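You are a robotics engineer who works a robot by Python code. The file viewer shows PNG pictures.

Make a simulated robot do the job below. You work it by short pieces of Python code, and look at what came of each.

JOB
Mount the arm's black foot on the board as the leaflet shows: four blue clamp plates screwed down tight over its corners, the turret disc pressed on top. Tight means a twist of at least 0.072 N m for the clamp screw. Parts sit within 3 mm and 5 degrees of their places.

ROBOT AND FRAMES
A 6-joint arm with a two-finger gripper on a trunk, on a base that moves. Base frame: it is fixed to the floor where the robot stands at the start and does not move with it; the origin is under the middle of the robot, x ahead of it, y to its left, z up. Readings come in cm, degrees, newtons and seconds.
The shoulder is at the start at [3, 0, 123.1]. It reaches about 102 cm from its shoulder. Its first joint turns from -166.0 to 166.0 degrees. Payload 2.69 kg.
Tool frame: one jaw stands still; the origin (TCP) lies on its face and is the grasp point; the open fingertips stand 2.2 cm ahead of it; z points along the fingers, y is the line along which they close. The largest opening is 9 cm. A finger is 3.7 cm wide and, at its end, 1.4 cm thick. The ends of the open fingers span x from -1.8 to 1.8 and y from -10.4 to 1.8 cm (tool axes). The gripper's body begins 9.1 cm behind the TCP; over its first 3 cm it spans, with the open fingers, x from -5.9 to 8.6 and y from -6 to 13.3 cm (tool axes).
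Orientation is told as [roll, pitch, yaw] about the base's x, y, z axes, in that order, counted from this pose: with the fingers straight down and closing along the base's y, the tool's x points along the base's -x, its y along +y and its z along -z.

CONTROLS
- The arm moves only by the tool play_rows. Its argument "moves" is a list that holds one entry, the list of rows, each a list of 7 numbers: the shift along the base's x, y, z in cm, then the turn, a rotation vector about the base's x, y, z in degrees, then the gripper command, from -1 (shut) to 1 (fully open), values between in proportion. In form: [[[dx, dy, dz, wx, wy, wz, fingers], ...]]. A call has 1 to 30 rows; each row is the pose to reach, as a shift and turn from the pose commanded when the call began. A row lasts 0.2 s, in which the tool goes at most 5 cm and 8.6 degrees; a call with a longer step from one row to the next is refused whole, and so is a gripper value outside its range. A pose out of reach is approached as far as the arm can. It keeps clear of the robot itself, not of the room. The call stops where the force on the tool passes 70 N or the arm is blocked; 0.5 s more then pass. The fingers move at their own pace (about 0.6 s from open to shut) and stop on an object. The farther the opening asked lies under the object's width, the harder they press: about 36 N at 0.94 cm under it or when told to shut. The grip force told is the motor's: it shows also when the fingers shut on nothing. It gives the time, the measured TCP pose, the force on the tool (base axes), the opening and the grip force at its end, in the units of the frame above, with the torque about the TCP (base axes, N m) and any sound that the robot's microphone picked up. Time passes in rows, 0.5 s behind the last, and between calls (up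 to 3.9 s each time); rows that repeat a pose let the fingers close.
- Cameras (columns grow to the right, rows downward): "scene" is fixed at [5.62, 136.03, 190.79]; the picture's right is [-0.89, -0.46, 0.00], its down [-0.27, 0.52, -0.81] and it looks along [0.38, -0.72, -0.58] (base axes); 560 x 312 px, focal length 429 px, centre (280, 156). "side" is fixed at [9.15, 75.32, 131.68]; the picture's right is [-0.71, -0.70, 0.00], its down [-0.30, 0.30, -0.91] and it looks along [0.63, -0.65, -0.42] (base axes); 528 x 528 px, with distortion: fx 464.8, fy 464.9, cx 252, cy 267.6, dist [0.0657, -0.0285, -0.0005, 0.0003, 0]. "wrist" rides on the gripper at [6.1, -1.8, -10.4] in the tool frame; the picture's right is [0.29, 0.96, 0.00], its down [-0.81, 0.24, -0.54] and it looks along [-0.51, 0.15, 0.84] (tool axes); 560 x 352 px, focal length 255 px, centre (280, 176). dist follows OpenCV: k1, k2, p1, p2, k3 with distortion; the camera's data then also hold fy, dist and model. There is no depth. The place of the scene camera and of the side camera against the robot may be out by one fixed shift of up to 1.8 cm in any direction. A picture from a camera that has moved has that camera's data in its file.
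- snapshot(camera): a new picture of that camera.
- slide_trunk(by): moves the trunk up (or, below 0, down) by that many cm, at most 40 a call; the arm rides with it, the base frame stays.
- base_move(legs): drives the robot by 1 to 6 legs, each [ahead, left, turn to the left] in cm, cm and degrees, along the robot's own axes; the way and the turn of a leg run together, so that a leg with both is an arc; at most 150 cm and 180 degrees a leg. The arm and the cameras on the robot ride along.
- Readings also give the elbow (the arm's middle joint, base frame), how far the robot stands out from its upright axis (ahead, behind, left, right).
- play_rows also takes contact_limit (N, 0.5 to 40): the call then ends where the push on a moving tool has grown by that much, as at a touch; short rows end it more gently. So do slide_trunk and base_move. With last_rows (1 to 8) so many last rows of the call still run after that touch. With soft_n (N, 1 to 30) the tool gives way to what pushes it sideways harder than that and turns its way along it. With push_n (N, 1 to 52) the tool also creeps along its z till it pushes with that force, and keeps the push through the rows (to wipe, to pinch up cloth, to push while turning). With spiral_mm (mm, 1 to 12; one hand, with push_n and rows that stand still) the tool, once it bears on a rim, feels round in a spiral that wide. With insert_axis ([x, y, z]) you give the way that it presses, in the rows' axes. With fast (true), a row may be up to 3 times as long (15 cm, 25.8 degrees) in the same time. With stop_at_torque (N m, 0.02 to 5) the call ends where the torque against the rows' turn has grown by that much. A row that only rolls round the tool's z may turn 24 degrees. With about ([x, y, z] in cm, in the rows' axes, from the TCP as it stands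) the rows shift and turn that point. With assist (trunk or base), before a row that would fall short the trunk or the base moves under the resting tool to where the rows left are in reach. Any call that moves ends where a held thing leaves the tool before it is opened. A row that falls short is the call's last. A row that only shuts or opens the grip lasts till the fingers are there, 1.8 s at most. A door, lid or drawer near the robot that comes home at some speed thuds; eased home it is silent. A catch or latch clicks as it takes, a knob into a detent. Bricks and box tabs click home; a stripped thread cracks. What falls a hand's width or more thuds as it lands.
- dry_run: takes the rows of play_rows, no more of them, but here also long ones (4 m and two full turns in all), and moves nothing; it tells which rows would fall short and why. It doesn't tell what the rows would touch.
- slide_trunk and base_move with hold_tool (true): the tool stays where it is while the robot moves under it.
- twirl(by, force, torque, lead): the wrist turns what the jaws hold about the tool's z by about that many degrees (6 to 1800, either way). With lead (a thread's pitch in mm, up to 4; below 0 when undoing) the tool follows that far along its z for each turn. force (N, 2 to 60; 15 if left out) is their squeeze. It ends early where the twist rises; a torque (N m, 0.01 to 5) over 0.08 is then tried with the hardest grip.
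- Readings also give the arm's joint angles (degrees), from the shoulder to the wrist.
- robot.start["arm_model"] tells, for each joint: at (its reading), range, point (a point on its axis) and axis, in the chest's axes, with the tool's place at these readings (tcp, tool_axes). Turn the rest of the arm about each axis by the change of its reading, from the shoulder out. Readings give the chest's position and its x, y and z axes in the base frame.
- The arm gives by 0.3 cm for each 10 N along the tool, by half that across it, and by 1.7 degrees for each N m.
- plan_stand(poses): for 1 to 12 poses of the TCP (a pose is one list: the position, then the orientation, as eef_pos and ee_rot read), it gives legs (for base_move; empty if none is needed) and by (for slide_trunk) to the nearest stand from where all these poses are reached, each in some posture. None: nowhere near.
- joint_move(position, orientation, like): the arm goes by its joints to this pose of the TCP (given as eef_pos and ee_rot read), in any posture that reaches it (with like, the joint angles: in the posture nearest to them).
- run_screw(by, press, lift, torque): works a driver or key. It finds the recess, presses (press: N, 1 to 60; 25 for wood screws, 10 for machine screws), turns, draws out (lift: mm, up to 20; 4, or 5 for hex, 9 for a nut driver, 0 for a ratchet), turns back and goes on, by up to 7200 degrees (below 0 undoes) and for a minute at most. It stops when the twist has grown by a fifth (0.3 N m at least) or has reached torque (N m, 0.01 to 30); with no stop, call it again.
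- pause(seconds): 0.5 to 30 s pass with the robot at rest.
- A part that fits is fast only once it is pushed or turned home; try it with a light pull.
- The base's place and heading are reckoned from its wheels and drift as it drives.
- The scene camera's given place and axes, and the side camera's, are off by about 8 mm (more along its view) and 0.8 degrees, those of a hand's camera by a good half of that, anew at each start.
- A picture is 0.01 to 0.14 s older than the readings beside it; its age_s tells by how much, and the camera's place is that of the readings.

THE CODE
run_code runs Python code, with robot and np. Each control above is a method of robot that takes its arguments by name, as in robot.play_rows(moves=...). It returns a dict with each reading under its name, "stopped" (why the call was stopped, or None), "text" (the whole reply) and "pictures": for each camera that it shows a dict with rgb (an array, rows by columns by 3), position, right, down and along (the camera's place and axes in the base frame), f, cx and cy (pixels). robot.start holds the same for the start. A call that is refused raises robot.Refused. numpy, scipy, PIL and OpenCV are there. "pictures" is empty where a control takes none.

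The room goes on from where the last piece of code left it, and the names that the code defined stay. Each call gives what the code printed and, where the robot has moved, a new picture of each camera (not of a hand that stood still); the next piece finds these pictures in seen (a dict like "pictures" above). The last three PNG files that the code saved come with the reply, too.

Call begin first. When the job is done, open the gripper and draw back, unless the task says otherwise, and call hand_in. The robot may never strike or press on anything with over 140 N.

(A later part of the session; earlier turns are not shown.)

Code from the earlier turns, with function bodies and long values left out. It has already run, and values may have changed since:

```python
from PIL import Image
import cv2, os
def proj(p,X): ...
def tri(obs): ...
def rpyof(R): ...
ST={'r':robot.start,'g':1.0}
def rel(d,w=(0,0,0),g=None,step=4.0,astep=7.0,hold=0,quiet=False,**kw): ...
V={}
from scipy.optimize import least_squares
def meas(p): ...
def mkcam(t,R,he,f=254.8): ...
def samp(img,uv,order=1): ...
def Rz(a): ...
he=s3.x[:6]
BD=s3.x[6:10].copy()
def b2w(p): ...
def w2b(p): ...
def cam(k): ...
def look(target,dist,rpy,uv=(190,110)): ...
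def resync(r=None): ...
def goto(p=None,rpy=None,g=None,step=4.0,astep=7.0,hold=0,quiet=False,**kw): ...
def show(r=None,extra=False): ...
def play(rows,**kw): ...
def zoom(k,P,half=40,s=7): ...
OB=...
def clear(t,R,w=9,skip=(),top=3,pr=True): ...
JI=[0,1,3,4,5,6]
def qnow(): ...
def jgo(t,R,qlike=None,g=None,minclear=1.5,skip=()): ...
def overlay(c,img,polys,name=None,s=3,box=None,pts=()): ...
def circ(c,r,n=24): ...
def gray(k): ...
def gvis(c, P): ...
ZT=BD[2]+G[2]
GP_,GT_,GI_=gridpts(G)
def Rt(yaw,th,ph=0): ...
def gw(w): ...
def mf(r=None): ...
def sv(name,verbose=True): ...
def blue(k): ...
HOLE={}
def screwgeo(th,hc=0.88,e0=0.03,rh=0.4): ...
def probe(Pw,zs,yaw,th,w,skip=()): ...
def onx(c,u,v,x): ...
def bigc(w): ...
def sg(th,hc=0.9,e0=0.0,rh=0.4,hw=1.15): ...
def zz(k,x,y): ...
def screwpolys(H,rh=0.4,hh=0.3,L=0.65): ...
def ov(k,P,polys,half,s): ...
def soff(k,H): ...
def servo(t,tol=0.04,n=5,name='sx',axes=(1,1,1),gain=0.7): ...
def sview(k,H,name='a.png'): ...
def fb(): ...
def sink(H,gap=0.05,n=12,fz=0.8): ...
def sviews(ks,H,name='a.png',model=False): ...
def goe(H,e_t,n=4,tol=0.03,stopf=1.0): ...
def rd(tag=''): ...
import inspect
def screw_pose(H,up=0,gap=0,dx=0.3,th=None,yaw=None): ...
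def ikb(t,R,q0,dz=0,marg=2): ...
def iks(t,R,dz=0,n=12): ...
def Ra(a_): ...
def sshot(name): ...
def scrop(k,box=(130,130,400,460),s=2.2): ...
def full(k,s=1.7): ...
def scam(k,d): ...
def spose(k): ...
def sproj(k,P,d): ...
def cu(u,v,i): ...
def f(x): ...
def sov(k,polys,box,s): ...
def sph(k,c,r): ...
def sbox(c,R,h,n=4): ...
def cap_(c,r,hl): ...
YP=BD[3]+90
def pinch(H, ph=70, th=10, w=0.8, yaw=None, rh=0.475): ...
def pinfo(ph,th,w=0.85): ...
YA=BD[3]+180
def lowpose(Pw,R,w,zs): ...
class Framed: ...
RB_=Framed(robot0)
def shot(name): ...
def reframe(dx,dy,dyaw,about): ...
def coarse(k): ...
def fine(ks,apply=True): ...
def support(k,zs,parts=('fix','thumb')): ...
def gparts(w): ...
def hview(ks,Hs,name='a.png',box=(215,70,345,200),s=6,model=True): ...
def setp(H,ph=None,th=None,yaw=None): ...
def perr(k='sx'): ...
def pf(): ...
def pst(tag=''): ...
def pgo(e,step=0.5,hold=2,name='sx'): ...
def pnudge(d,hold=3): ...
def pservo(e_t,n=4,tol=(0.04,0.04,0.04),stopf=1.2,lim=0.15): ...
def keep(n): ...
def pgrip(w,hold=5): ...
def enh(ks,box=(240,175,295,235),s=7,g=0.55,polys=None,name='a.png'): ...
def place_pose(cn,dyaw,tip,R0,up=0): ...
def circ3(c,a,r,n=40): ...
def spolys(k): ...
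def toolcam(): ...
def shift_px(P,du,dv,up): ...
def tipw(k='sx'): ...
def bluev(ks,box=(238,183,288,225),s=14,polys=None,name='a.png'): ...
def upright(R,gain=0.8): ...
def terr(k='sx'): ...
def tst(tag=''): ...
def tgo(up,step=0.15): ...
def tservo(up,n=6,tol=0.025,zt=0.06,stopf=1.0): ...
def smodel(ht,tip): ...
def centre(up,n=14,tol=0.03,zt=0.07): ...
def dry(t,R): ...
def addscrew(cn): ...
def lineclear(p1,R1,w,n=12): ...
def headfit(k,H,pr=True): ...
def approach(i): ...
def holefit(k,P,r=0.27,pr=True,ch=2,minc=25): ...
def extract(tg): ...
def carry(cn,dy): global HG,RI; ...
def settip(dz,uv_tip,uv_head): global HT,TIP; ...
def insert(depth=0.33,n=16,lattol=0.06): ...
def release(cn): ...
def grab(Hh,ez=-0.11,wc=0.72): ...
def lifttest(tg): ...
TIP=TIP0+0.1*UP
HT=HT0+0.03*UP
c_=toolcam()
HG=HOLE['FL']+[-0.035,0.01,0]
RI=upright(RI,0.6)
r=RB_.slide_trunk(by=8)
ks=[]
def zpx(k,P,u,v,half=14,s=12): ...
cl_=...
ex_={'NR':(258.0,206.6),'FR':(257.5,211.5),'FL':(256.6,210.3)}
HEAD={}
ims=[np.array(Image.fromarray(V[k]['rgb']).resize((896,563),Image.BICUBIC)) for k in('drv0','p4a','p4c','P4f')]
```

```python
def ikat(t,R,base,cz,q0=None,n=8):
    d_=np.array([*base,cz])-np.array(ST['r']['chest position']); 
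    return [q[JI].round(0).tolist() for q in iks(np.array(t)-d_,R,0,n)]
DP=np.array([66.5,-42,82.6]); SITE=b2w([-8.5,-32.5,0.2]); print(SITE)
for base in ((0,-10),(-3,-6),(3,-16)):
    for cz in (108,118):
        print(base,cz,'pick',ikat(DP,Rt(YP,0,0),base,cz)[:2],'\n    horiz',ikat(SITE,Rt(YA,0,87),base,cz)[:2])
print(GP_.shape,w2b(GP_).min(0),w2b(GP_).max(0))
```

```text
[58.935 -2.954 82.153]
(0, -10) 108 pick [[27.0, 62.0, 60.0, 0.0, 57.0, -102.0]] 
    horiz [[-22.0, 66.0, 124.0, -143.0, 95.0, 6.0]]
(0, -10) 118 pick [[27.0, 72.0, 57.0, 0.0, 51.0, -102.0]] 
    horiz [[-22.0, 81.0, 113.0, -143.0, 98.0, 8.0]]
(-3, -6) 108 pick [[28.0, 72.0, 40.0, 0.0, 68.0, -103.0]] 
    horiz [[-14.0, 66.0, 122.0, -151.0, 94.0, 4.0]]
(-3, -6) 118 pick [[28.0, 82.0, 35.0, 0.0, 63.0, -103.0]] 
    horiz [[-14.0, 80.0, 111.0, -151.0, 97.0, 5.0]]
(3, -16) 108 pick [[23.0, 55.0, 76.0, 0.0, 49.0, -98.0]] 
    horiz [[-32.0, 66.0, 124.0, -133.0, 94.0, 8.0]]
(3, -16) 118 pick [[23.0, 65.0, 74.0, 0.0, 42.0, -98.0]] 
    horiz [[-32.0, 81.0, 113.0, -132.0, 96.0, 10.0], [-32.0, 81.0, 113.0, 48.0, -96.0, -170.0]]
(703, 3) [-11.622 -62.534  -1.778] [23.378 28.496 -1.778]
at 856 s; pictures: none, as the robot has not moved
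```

```python
Rv=Rt(YP,0,10); jgo(np.array([74,25,102.]),Rv,None,minclear=4)
r=RB_.base_move(legs=[[-25,-37,0]]); resync(r); show(); print(r['robot x, y, heading'],r['chest position'])
def coarse2(ks,rng=1.6,ar=1.2):
    gs={k:gray(k)-cv2.GaussianBlur(gray(k),(0,0),3) for k in ks}; best=(-1e9,); ctr=np.mean([V[k]['tcp'] for k in ks],0)*[1,1,0]
    pre={}
    for k in ks:
        c=mkcam(*meas(V[k]),he); v=gvis(c,GP_); u=proj(c,GP_); v&=(u[:,0]>10)&(u[:,0]<550)&(u[:,1]>10)&(u[:,1]<342)&((GP_-c['position'])@c['along']>3); pre[k]=(c,GP_[v])
    def sc(dx,dy,da):
        s=0
        for k in ks:
            c,P=pre[k]; Q=(P-ctr-[dx,dy,0])@Rz(da)+ctr; s+=np.clip(samp(gs[k],proj(c,Q),1),-5,12).sum()
        return s
    for da in np.arange(-ar,ar+.01,0.4):
        for dx in np.arange(-rng,rng+.01,0.1):
            for dy in np.arange(-rng,rng+.01,0.1):
                s=sc(dx,dy,da)
                if s>best[0]: best=(s,dx,dy,da)
    print('coarse',np.round(best,2),'at zero',round(sc(0,0,0))); return best[1:],ctr
tv=look(b2w([0,-33,-1.8]),24,rpyof(Rv),uv=(215,120)); jgo(tv,Rv,None,minclear=4); goto(tv,Rv,hold=2,quiet=True); shot('g0')
tv=look(b2w([5,-56,-1.8]),24,rpyof(Rv),uv=(215,120)); jgo(tv,Rv,None,minclear=4); goto(tv,Rv,hold=2,quiet=True); shot('g1')
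x_,ctr_=coarse2(['g0','g1'])
Image.fromarray(np.hstack([np.array(Image.fromarray(V[k]['rgb']).resize((896,563),Image.BICUBIC)) for k in('g0','g1')])).save('a.png')
```

```text
q [-23.5  26.1   0.  137.  -68.6  37.7 -28.1] -> [ -4.279  17.916   0.    119.742 -12.897  46.134 -61.447] err 0.0 n 8 clear 5.92
t 861.2 pos [49.718, -10.824, 101.99] rot [-0.4, 10.1, 74.937] F [0.2, -0.2, -0.8] T [0.02, 0.0, 0.0] w 9.02 gf 0.0 stop None
[3.59, -11.19, -0.2] [3.4478307166660023, -10.52371202246825, 113.06]
q [ -4.8  17.9   0.  119.8 -13.3  46.1 -60.5] -> [ -9.486  40.137   0.     98.558 -12.535  46.122 -56.222] err 0.0 n 5 clear 7.89
q [ -9.5  40.3   0.   98.4 -12.3  45.9 -56.4] -> [ 14.397  40.134   0.     98.818 -14.493  41.971 -78.35 ] err 0.0 n 7 clear 6.26
coarse [2932.18   -0.4     0.      0.  ] at zero -53
at 867 s; pictures: scene, wrist, side, a.png
```

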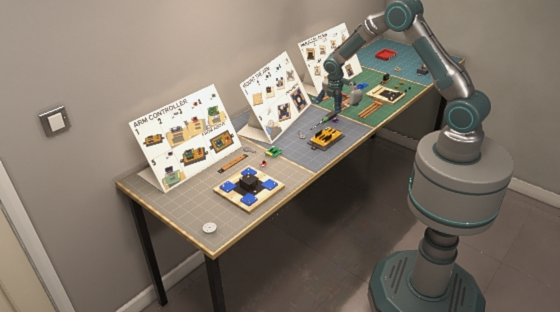

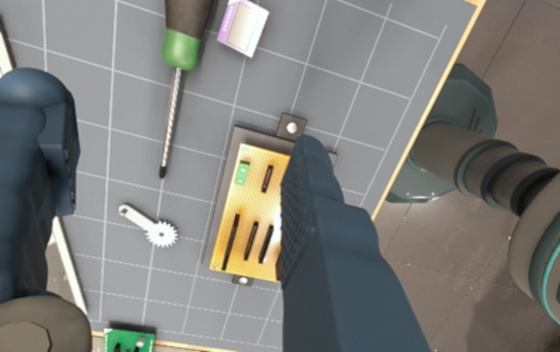

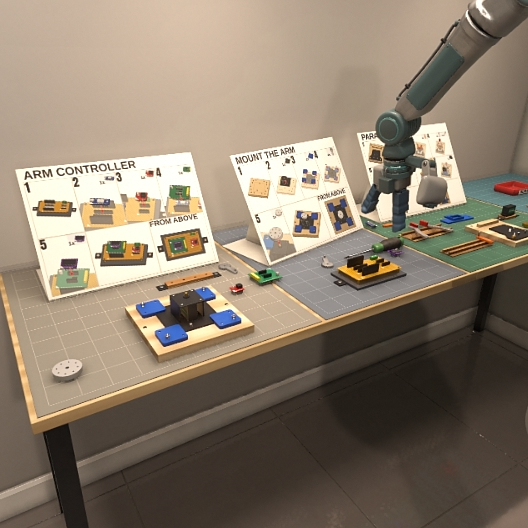

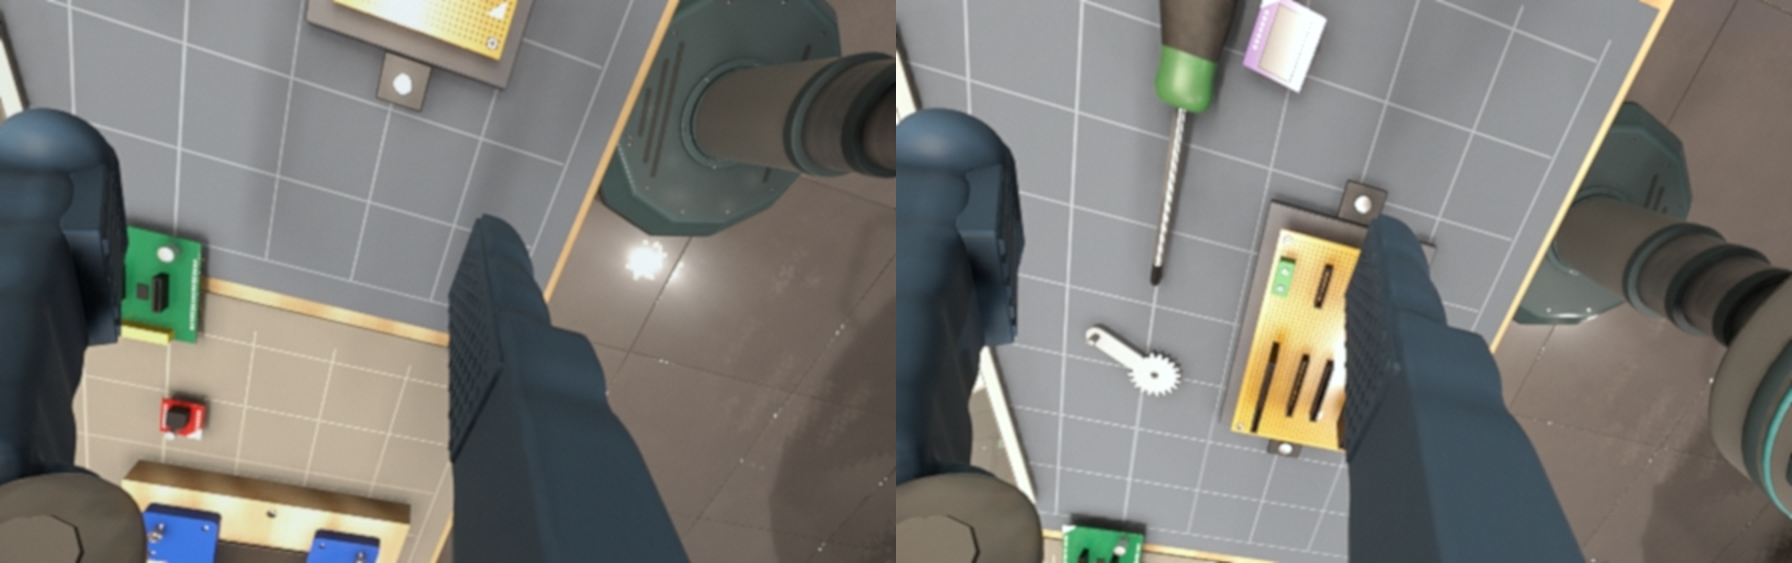

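```python
reframe(*x_,ctr_)
ks=[]
for i,(yaw,ph,ctr,dist) in enumerate(((YP,5,[8,-62,-1],22),(YP+55,12,[8,-63,-1],21),(YP-90,0,[8,-62,-1],22))):
    Rv=Rt(yaw,0,ph); tv=look(b2w(ctr),dist,rpyof(Rv),uv=(200,150)); jgo(tv,Rv,None,minclear=3); goto(tv,Rv,hold=2,quiet=True); sv('dv%d'%i); ks.append('dv%d'%i)
for k,n in zip(ks,'abc'): Image.fromarray(V[k]['rgb']).resize((1680,1056),Image.BICUBIC).save(n+'.png')
```

```text
q [ 14.4  39.9   0.   98.9 -14.4  42.1 -78.5] -> [ 24.78   45.875   0.     90.753  -7.388  42.532 -94.239] err 0.0 n 3 clear 5.83
bfit dv0 [-0.034  0.006 -0.022  0.012  0.042  0.075] n 0 60 mad 0.07 true-cmd [-0.068  0.109  0.123] [-0.237  0.061  0.176]
q [ 24.7  45.4   0.   91.2  -7.7  42.5 -94. ] -> [  26.989   47.558    0.      88.818   -8.778   32.602 -149.812] err 0.0 n 9 clear 6.04
bfit dv1 [-0.002  0.     0.008 -0.01  -0.027  0.025] n 0 62 mad 0.11 true-cmd [-0.008 -0.126 -0.185] [-0.016  0.013  0.016]
q [  27.1   47.8    0.    88.6   -8.8   32.6 -149.9] -> [17.613 46.329  0.    89.957 -0.094 43.471 -2.297] err 0.0 n 23 clear 3.81
bfit dv2 [-0.01   0.033  0.011  0.092  0.11   0.086] n 0 89 mad 0.16 true-cmd [-0.017  0.009  0.089] [ 0.145  0.408 -0.139]
at 877 s; pictures: scene, wrist, side, a.png, b.png, c.png
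```

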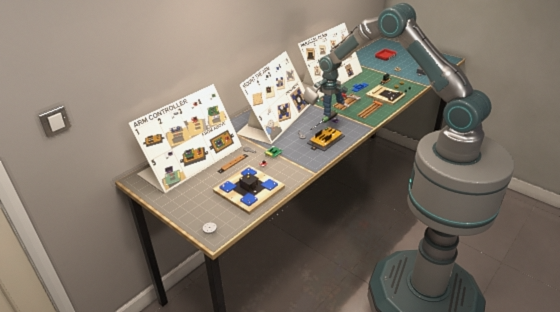

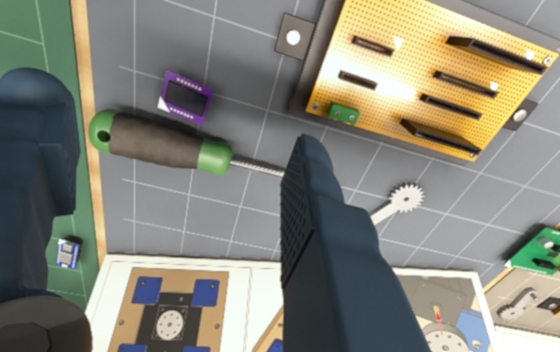

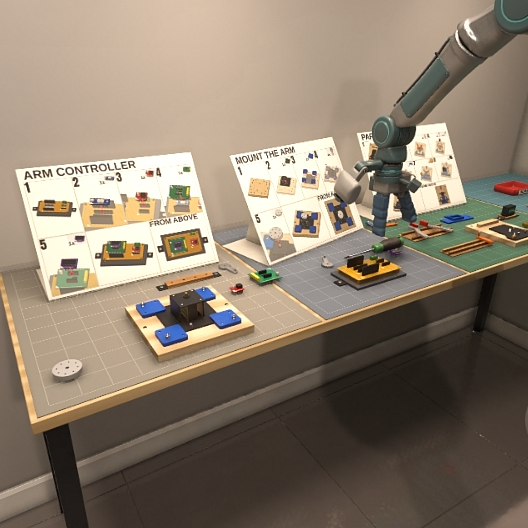

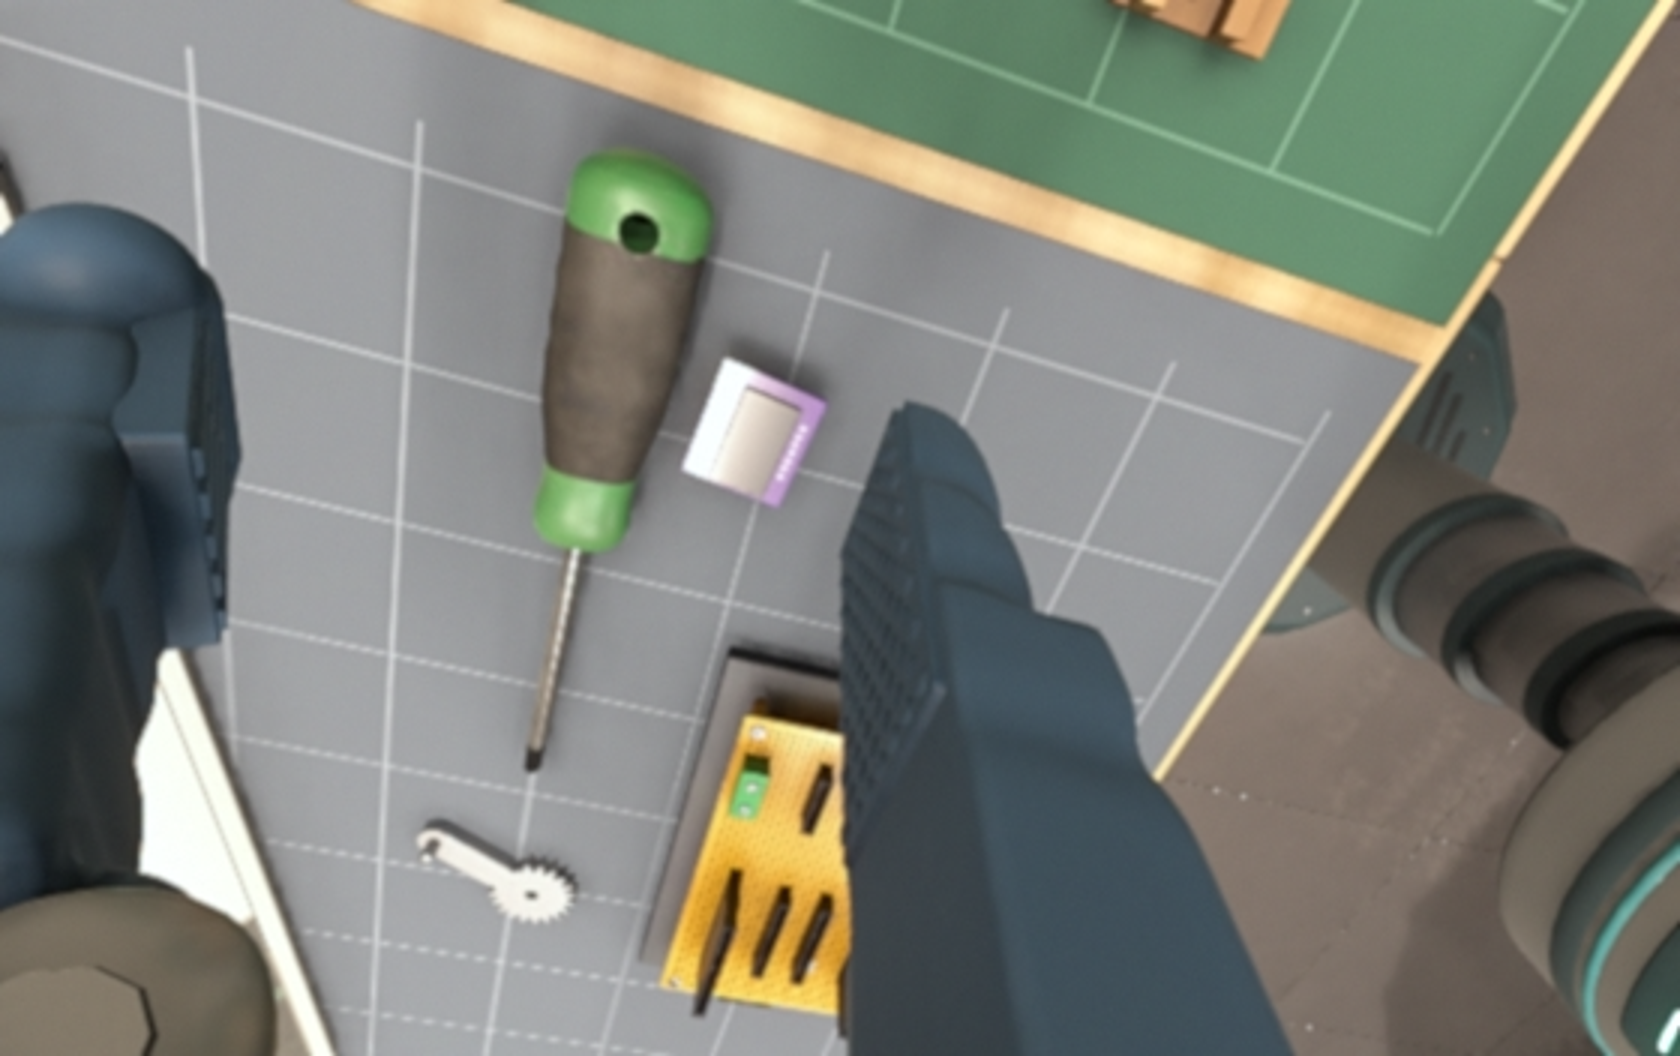

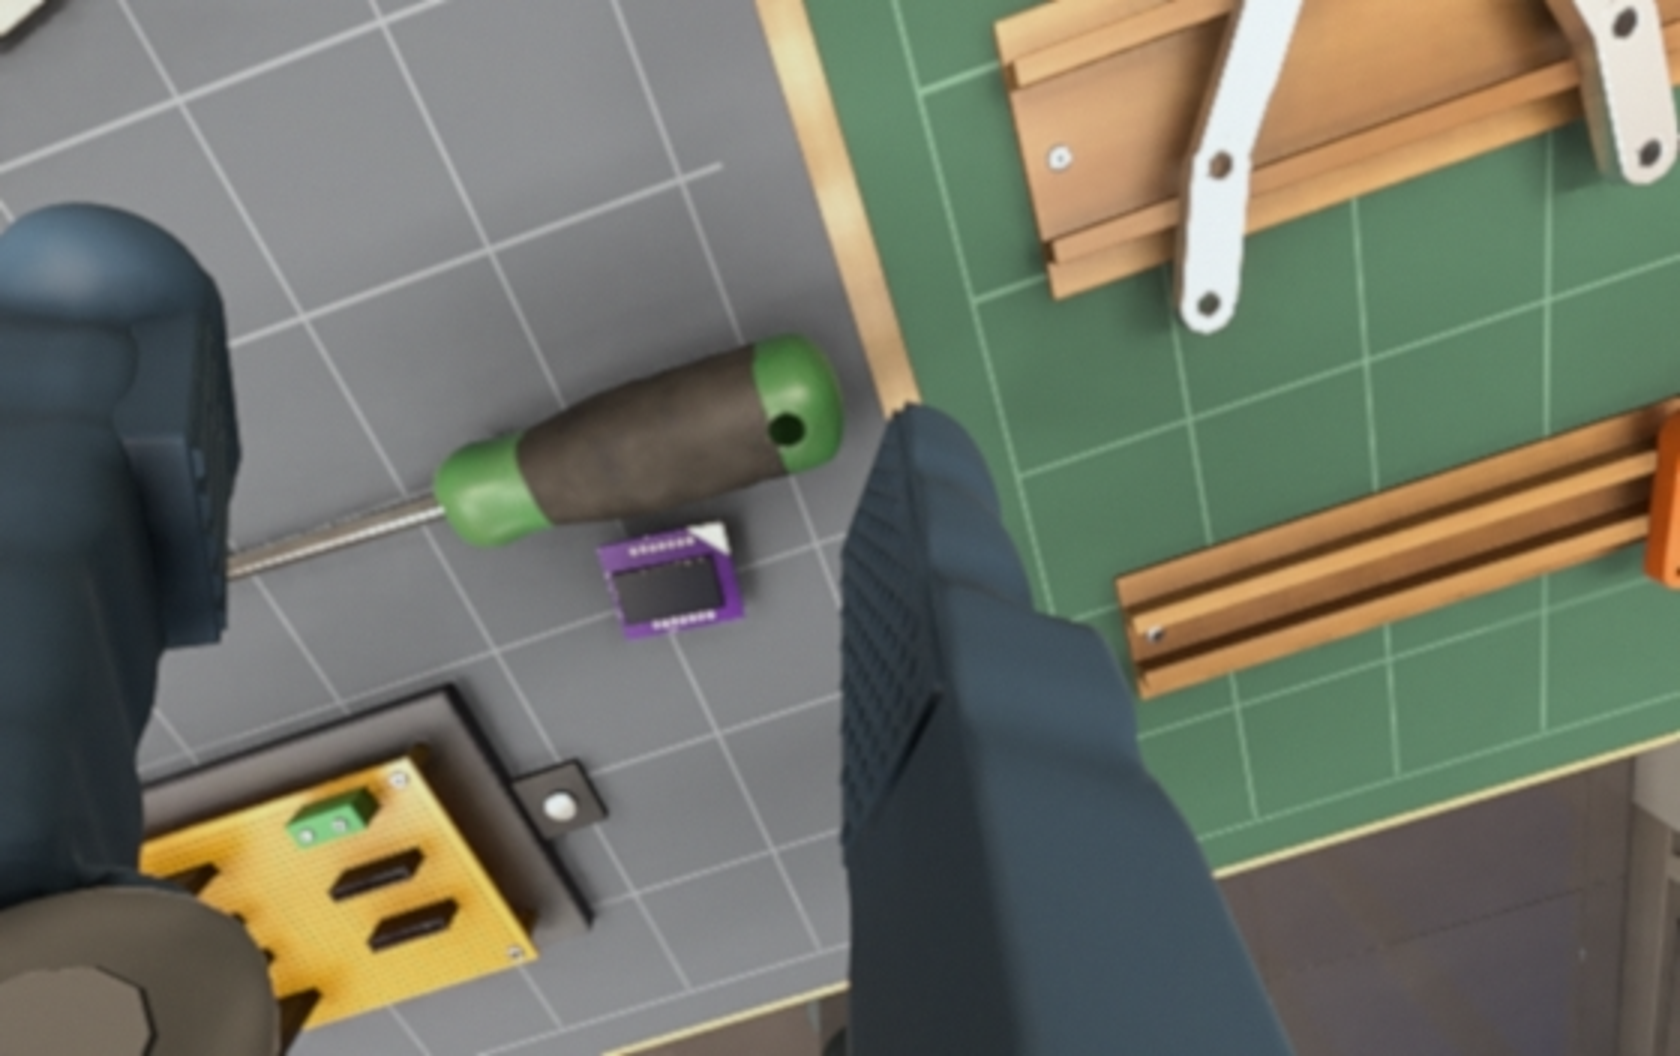

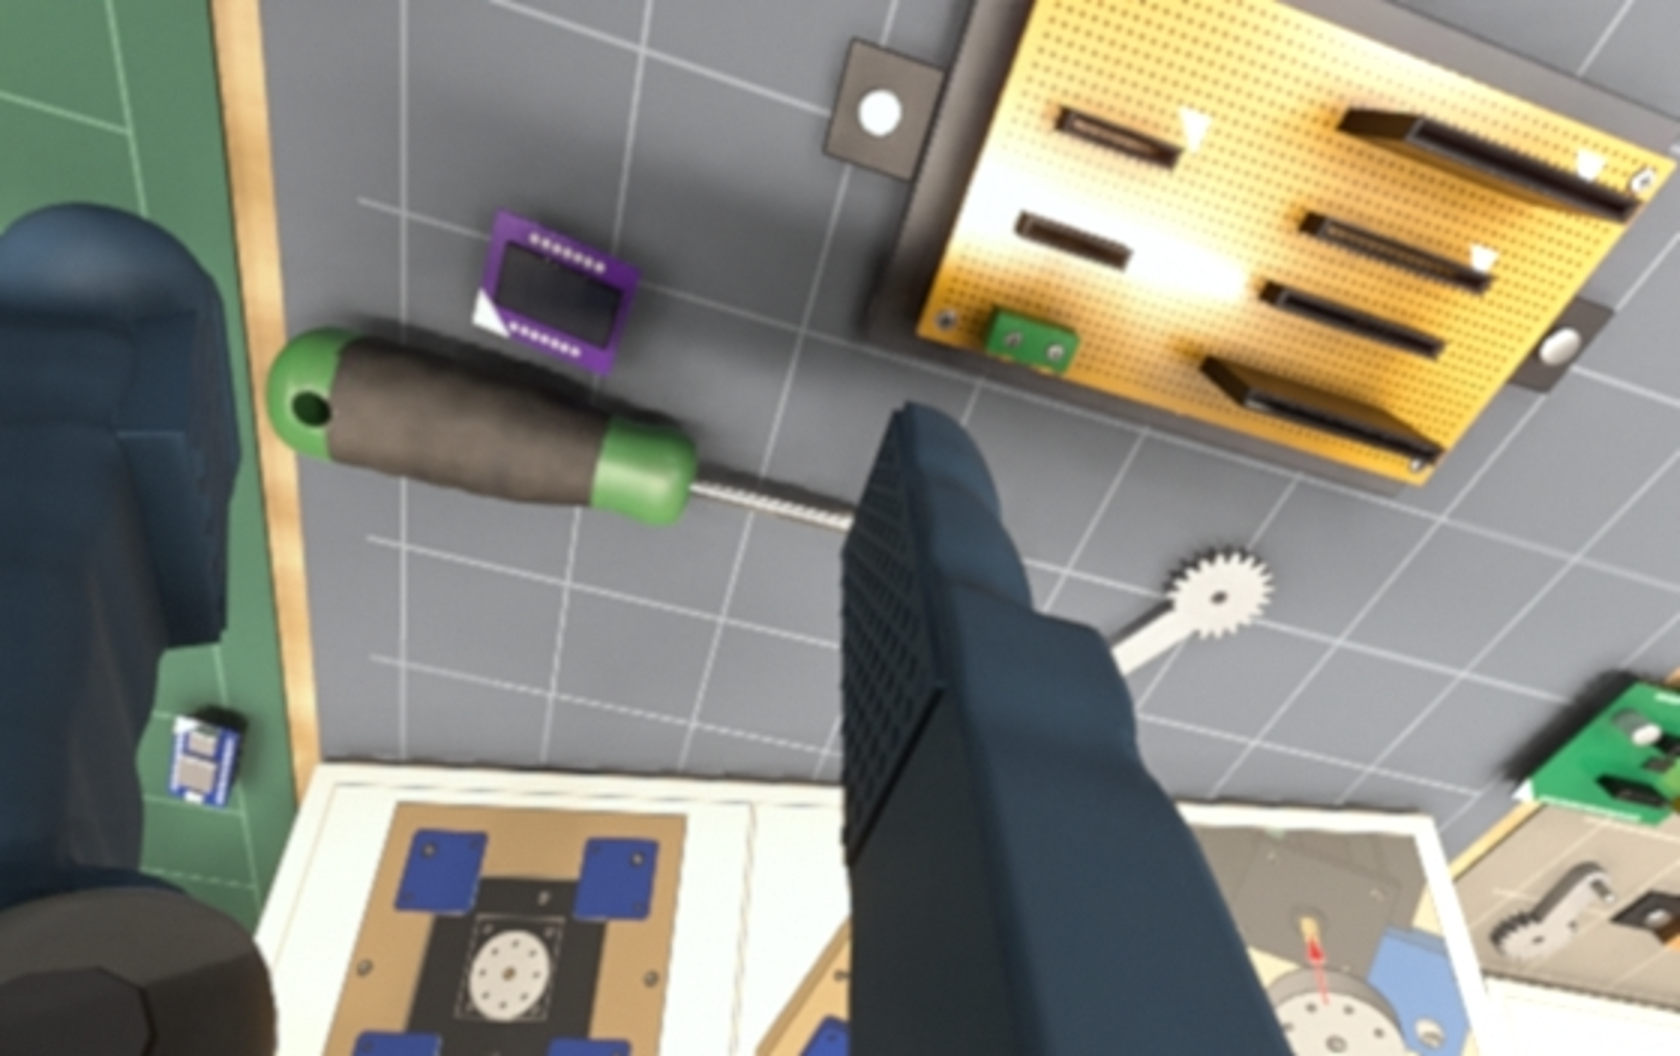

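```python
def o3(k,u,v): return (cam(k),u/3,v/3)
MOD=[]
for pts in ([(727,358),(722,523),(475,322)],[(827,402),(743,615),(499,211)],[(779,506),(624,638),(641,266)],[(683,467),(599,548),(609,374)],[(638,233),(786,430),(310,408)]):
    X,res=tri([o3(k,*p) for k,p in zip(('dv0','dv1','dv2'),pts)]); MOD.append(X); print(w2b(X).round(2),(X[2]-ZT).round(2),res.round(2))
def lineres(A,Bp,obs_):
    out=[]
    for k,u,v in obs_:
        a,b=proj(cam(k),np.array([A,Bp])); n=np.array([a[1]-b[1],b[0]-a[0]]); n/=np.linalg.norm(n); out.append((np.array([u,v])/3-a)@n)
    return out
shaft=[('dv0',535,752),('dv0',576,552),('dv1',230,570),('dv1',440,507),('dv2',695,487),('dv2',850,523)]
def f_(x): return np.r_[lineres(x[:3],x[3:],shaft),proj(cam('dv0'),x[:3])[0]-np.array([532,771])/3,proj(cam('p4a'),x[:3])[0]-np.array([1557-896,320])/1.6,(np.linalg.norm(x[3:]-x[:3])-10)*10]
s_=least_squares(f_,[71.5,-25,81.5,69,-35,81.7]); DT=s_.x[:3]; DA=(s_.x[3:]-DT)/10; print('tip',w2b(DT),DT[2]-ZT,'axis',DA@Rz(BD[3]),s_.fun.round(2))
def unroll(k,T0,A,s0=-1,s1=23,hw=2.5,ppc=50):
    c=cam(k) if isinstance(k,str) else k[0]; img=V[k]['rgb'] if isinstance(k,str) else k[1]
    ss=np.arange(s0,s1,1/ppc); oo=np.arange(-hw,hw,1/ppc); n=np.cross(A,T0+12*A-c['position']); n/=np.linalg.norm(n)
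    P=T0+ss[None,:,None]*A+oo[:,None,None]*n; im=np.clip(samp(img.astype(float),proj(c,P.reshape(-1,3)).reshape(len(oo),len(ss),2),3),0,255).astype(np.uint8).copy()
    for s in range(int(np.ceil(s0)),int(s1)): cv2.line(im,(int((s-s0)*ppc),0),(int((s-s0)*ppc),14 if s%5 else 30),(255,0,0),1)
    for o in(-1.5,0,1.5): im[int((o+hw)*ppc),::4]=(255,0,0)
    return im
Image.fromarray(np.vstack([unroll(k,DT,DA,ppc=60) for k in('dv0','dv1','dv2')])).save('a.png')
```

```text
[  5.18 -65.41  -0.84] 0.94 [0.02 0.02 0.03]
[  2.38 -65.    -0.85] 0.92 [0.05 0.04 0.02]
[  2.77 -61.63  -0.96] 0.82 [0.01 0.11 0.09]
[  5.62 -62.06  -0.89] 0.89 [0.02 0.02 0.01]
[  7.48 -68.12   1.36] 3.14 [0.02 0.03 0.04]
tip [  8.357 -49.126  -1.304] 0.4738210602225337 axis [-0.031 -0.997  0.069] [-0.12  0.52  0.07 -0.27 -0.46  0.36 -0.16  0.26 -0.22 -0.32 -0.  ]
at 877 s; pictures: a.png
```

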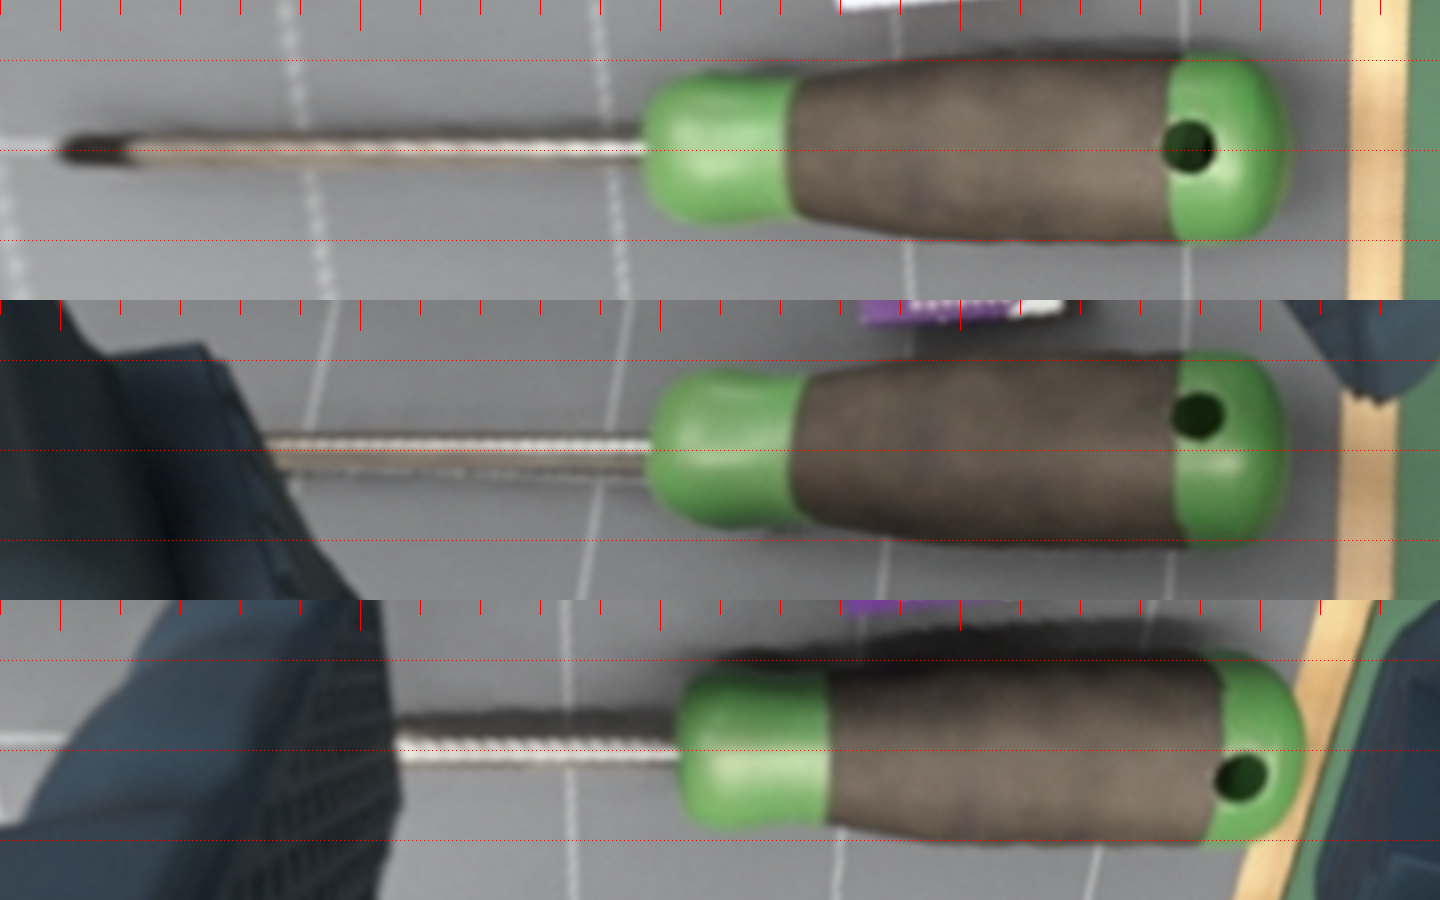

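```python
DT0,DA0=DT.copy(),DA.copy()
def polyob(Pc,ztop):
    Pc=np.array(Pc)[:,:2]; c=Pc.mean(0); ex=Pc[1]-Pc[0]; ex/=np.linalg.norm(ex); ey=np.array([-ex[1],ex[0]]); h=np.abs((Pc-c)@np.array([ex,ey]).T).max(0)
    def f(X):
        d=np.c_[np.abs((X[:,:2]-c)@np.array([ex,ey]).T)-h,X[:,2]-ztop]; return np.linalg.norm(np.maximum(d,0),axis=1)+np.minimum(d.max(1),0)
    return f
OB['purple']=polyob(MOD[:4],ZT+1.2)
yawD=np.degrees(np.arctan2(DA[1],DA[0]))+180; RD=Rt(yawD,0,0); print(yawD)
def vpick(T0,A,s=18.6,gap=0.08):
    R=Rt(np.degrees(np.arctan2(A[1],A[0]))+180,0,0); Pc=T0+s*A; t=Pc+R[:,1]*(1.57+gap-0.03); t[2]=ZT+0.3+2.25; return t,R
tD,RD=vpick(DT,DA); clear(tD,RD,5.2,top=5); print(iks(tD,RD))
jgo(tD+[0,0,6]+0.3*RD[:,1],RD,[27,60,0,70,0,50,-100],g=gw(5.2),minclear=2.5); sv('dp0'); goto(tD+[0,0,3.4]+0.3*RD[:,1],RD,step=1,hold=2,quiet=True); sv('dp0')
def dpolys(T0,A):
    return [circ3(T0+s*A,A,r) for s,r in((0.1,0.05),(1.2,0.28),(10.2,0.28),(11.2,1.27),(15,1.53),(18.6,1.58),(19.6,1.55))]
def circ3(c,a,r,n=40):
    a=a/np.linalg.norm(a); e1=np.cross(a,[0.1,0.9,0.3] if abs(a[1])<0.7 else [0.9,0.1,0.3]); e1/=np.linalg.norm(e1); e2=np.cross(a,e1); an=np.linspace(0,2*np.pi,n); return c+r*(np.cos(an)[:,None]*e1+np.sin(an)[:,None]*e2)
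overlay(cam('dp0'),V['dp0']['rgb'],dpolys(DT,DA)+[np.array(MOD[:4])],'a.png',3,(100,0,400,352)); print(RD.T@(V['dp0']['t']-tD))
```

```text
73.1149411042569
clear [(0.3, 'fix', 'table'), (0.39, 'fix', 'purple'), (0.79, 'thumb', 'table'), (6.31, 'thumb', 'purple'), (7.59, 'fix', 'rail')]
[array([  27.572,   58.647,    0.   ,   77.924,    0.035,   43.37 , -100.623])]
q [17.6 46.4  0.  89.7  0.  44.  -2.2] -> [  27.673   51.99     0.      80.331    0.056   47.35  -100.661] err 0.0 n 15 clear 3.84
bfit dp0 [-0.113  0.012 -0.016  0.008  0.044  0.043] n 0 55 mad 0.08 true-cmd [-0.057  0.011 -0.152] [ 0.255 -0.179  0.319]
bfit dp0 [-0.092  0.009  0.013  0.055  0.006  0.079] n 0 59 mad 0.09 true-cmd [ 0.11  -0.009  0.04 ] [ 0.178 -0.15  -0.409]
[-0.024  0.192 -3.44 ]
at 882 s; pictures: scene, wrist, side, a.png
```

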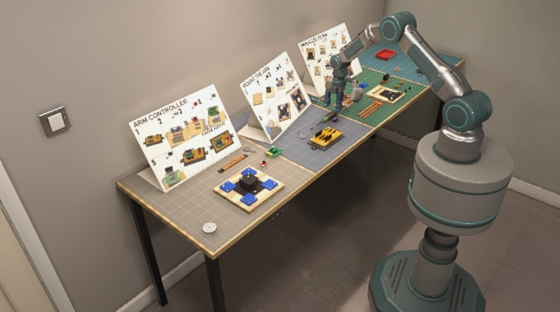

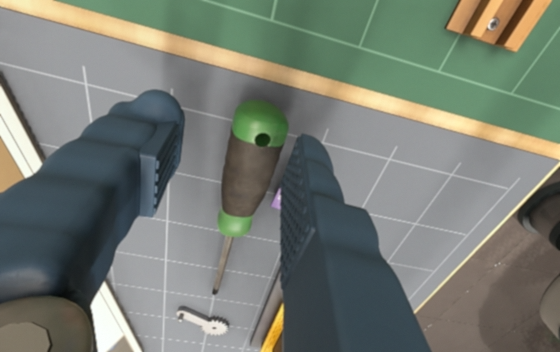

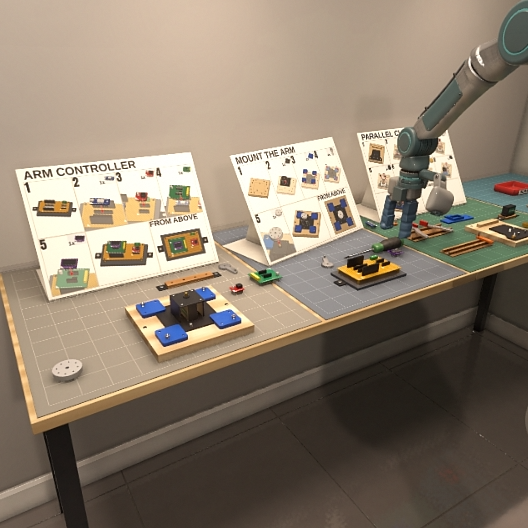

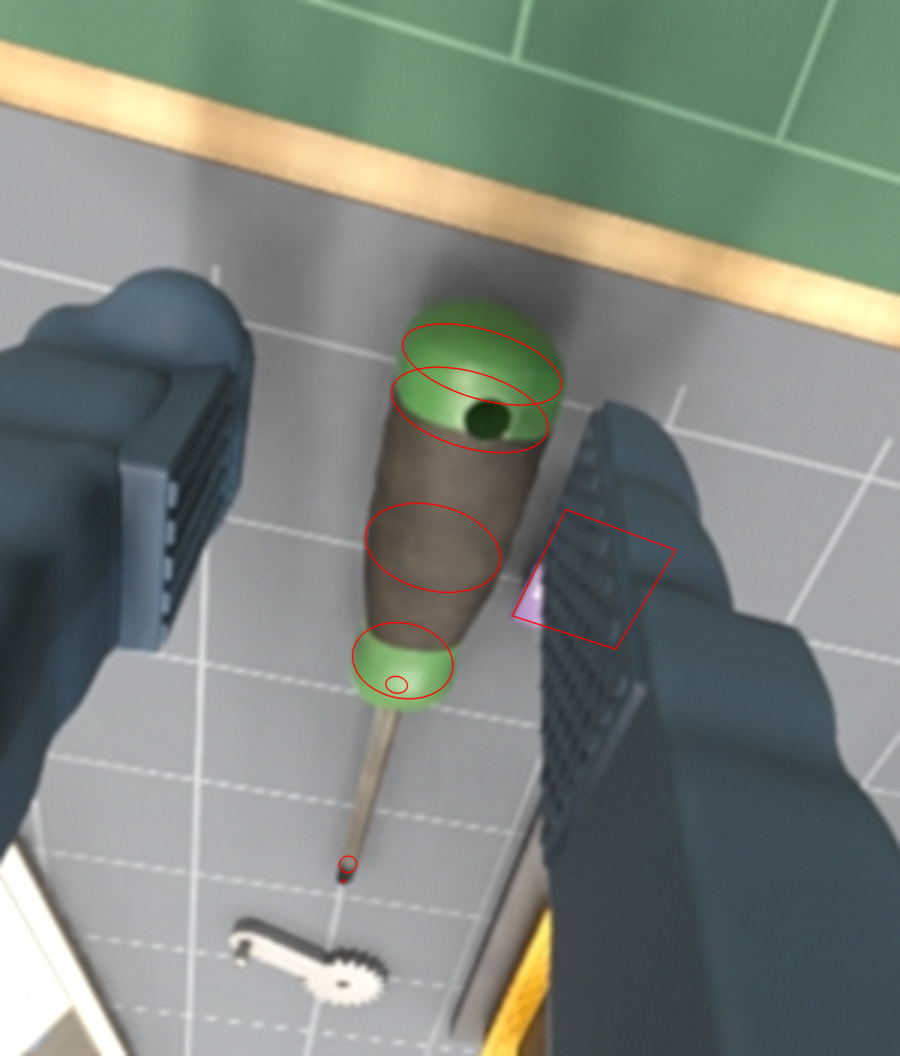

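```python
goto(tD+[0,0,1.4]+0.25*RD[:,1],RD,step=0.6,hold=2,quiet=True,contact_limit=3); sv('sx',False); print(RD.T@(V['sx']['t']-tD),mf())
goto(tD+0.2*RD[:,1],RD,step=0.3,hold=2,quiet=True,contact_limit=3); sv('sx',False); print(RD.T@(V['sx']['t']-tD),mf(),ST['r']['stopped'])
goto(tD+0.03*RD[:,1],RD,step=0.1,hold=2,quiet=True); sv('dp1',False); print(RD.T@(V['dp1']['t']-tD),mf())
play([[0,0,0,0,0,0,gw(3.6)]]*4); play([[0,0,0,0,0,0,gw(2.9)]]*5); show(); play([[0,0,0,0,0,0,gw(2.4)]]*5); sv('dp2',False); show()
Image.fromarray(np.hstack([overlay(cam(k),V[k]['rgb'],dpolys(DT,DA),None,3,(130,80,380,352)) for k in('dp1','dp2')])).save('a.png')
```

```text
[ 0.044  0.356 -1.416] [-0.41  0.06 -0.05]
[-0.072  0.043  0.049] [0.05 0.19 0.02] None
[0.031 0.071 0.007] [ 0.22 -0.25  0.21]
t 888.3 pos [63.917, -40.794, 82.69] rot [0.0, 0.0, 72.637] F [0.0, 0.6, 0.1] T [0.01, -0.05, -0.01] w 3.28 gf 13.6 stop None
   | mean force: [0.35, 0.1, 0.38]
t 889.7 pos [63.968, -40.844, 82.88] rot [-0.2, 0.2, 72.737] F [-1.4, -0.7, -0.6] T [0.0, 0.02, 0.03] w 3.21 gf 34.0 stop None
   | mean force: [-0.21, -0.07, 0.06]
at 890 s; pictures: scene, wrist, side, a.png
```

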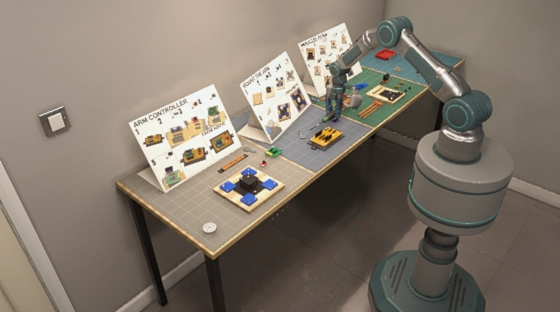

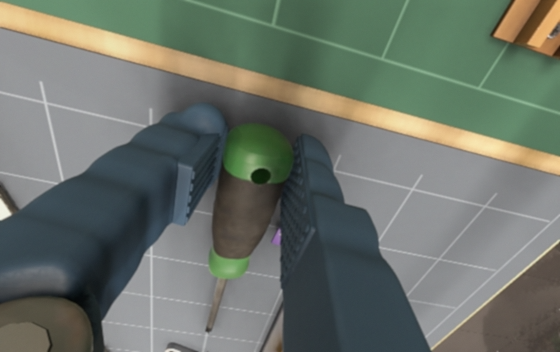

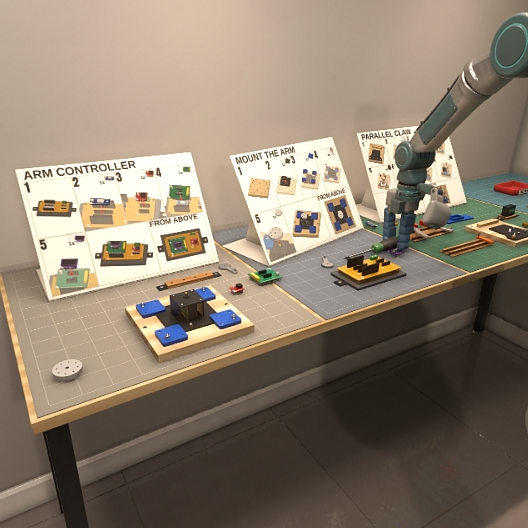

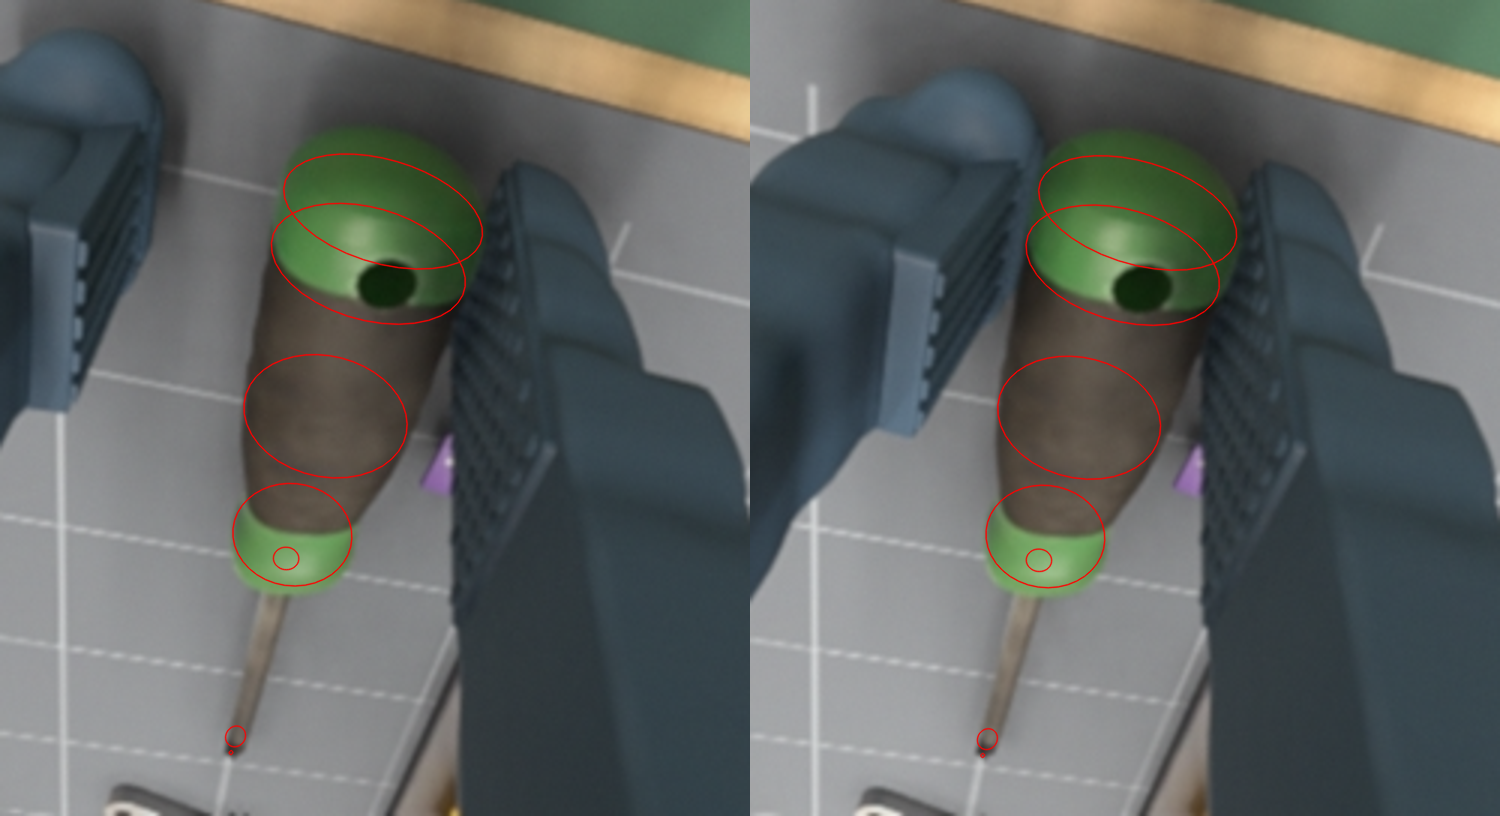

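```python
k='dp1'; DTt=V[k]['Rt'].T@(DT-V[k]['t']); DAt=V[k]['Rt'].T@DA; print(DTt,DAt)
def dtool(k): return dpolys(V[k]['t']+V[k]['Rt']@DTt,V[k]['Rt']@DAt)
rel([0,0,1.5],step=0.5,quiet=True,hold=2); sv('dp3',False); print(mf(),ST['r']['grip_width'])
rel([0,0,9],step=1.5,quiet=True,hold=1); sv('dp4',False)
r=RB_.pause(seconds=4); ST['r']=r; print('weight',mf(),r['ft_torque'])
RS=Rt(BD[3],0,0); PS=b2w([-13.8+23-18.6,-32.5,0]); tS=PS+RS[:,1]*1.62; tS[2]=tD[2]
goto(np.r_[PS[:2],tD[2]+10.5],None,step=2.5,quiet=True); goto(tS+[0,0,10.5],RS,step=2.5,astep=6,quiet=True,hold=1); sv('ds0'); goto(tS+[0,0,2],RS,step=1.5,quiet=True,hold=2); sv('ds1'); print(qnow())
Image.fromarray(np.hstack([overlay(cam(k),V[k]['rgb'],dtool(k),None,2.4,(130,80,380,352)) for k in('dp3','dp4','ds1')])).save('a.png')
```

```text
[-18.599  -1.561   2.068] [ 0.998 -0.007 -0.069]
[-0.2   0.01 -0.71] 3.21
weight [ 0.01  0.01 -0.68] [-0.04, 0.02, 0.0]
bfit ds0 [-0.024  0.067  0.081  0.107  0.148 -0.019] n 12 72 mad 0.11 true-cmd [-0.223 -0.055 -0.032] [-0.181  0.555  0.503]
bfit ds1 [0.015 0.056 0.093 0.112 0.165 0.037] n 0 79 mad 0.16 true-cmd [-0.124  0.098  0.074] [ 0.082 -0.392 -0.433]
[-10.1  44.1   0.  106.8  -0.2  28.4  25.9]
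at 906 s; pictures: scene, wrist, side, a.png
```

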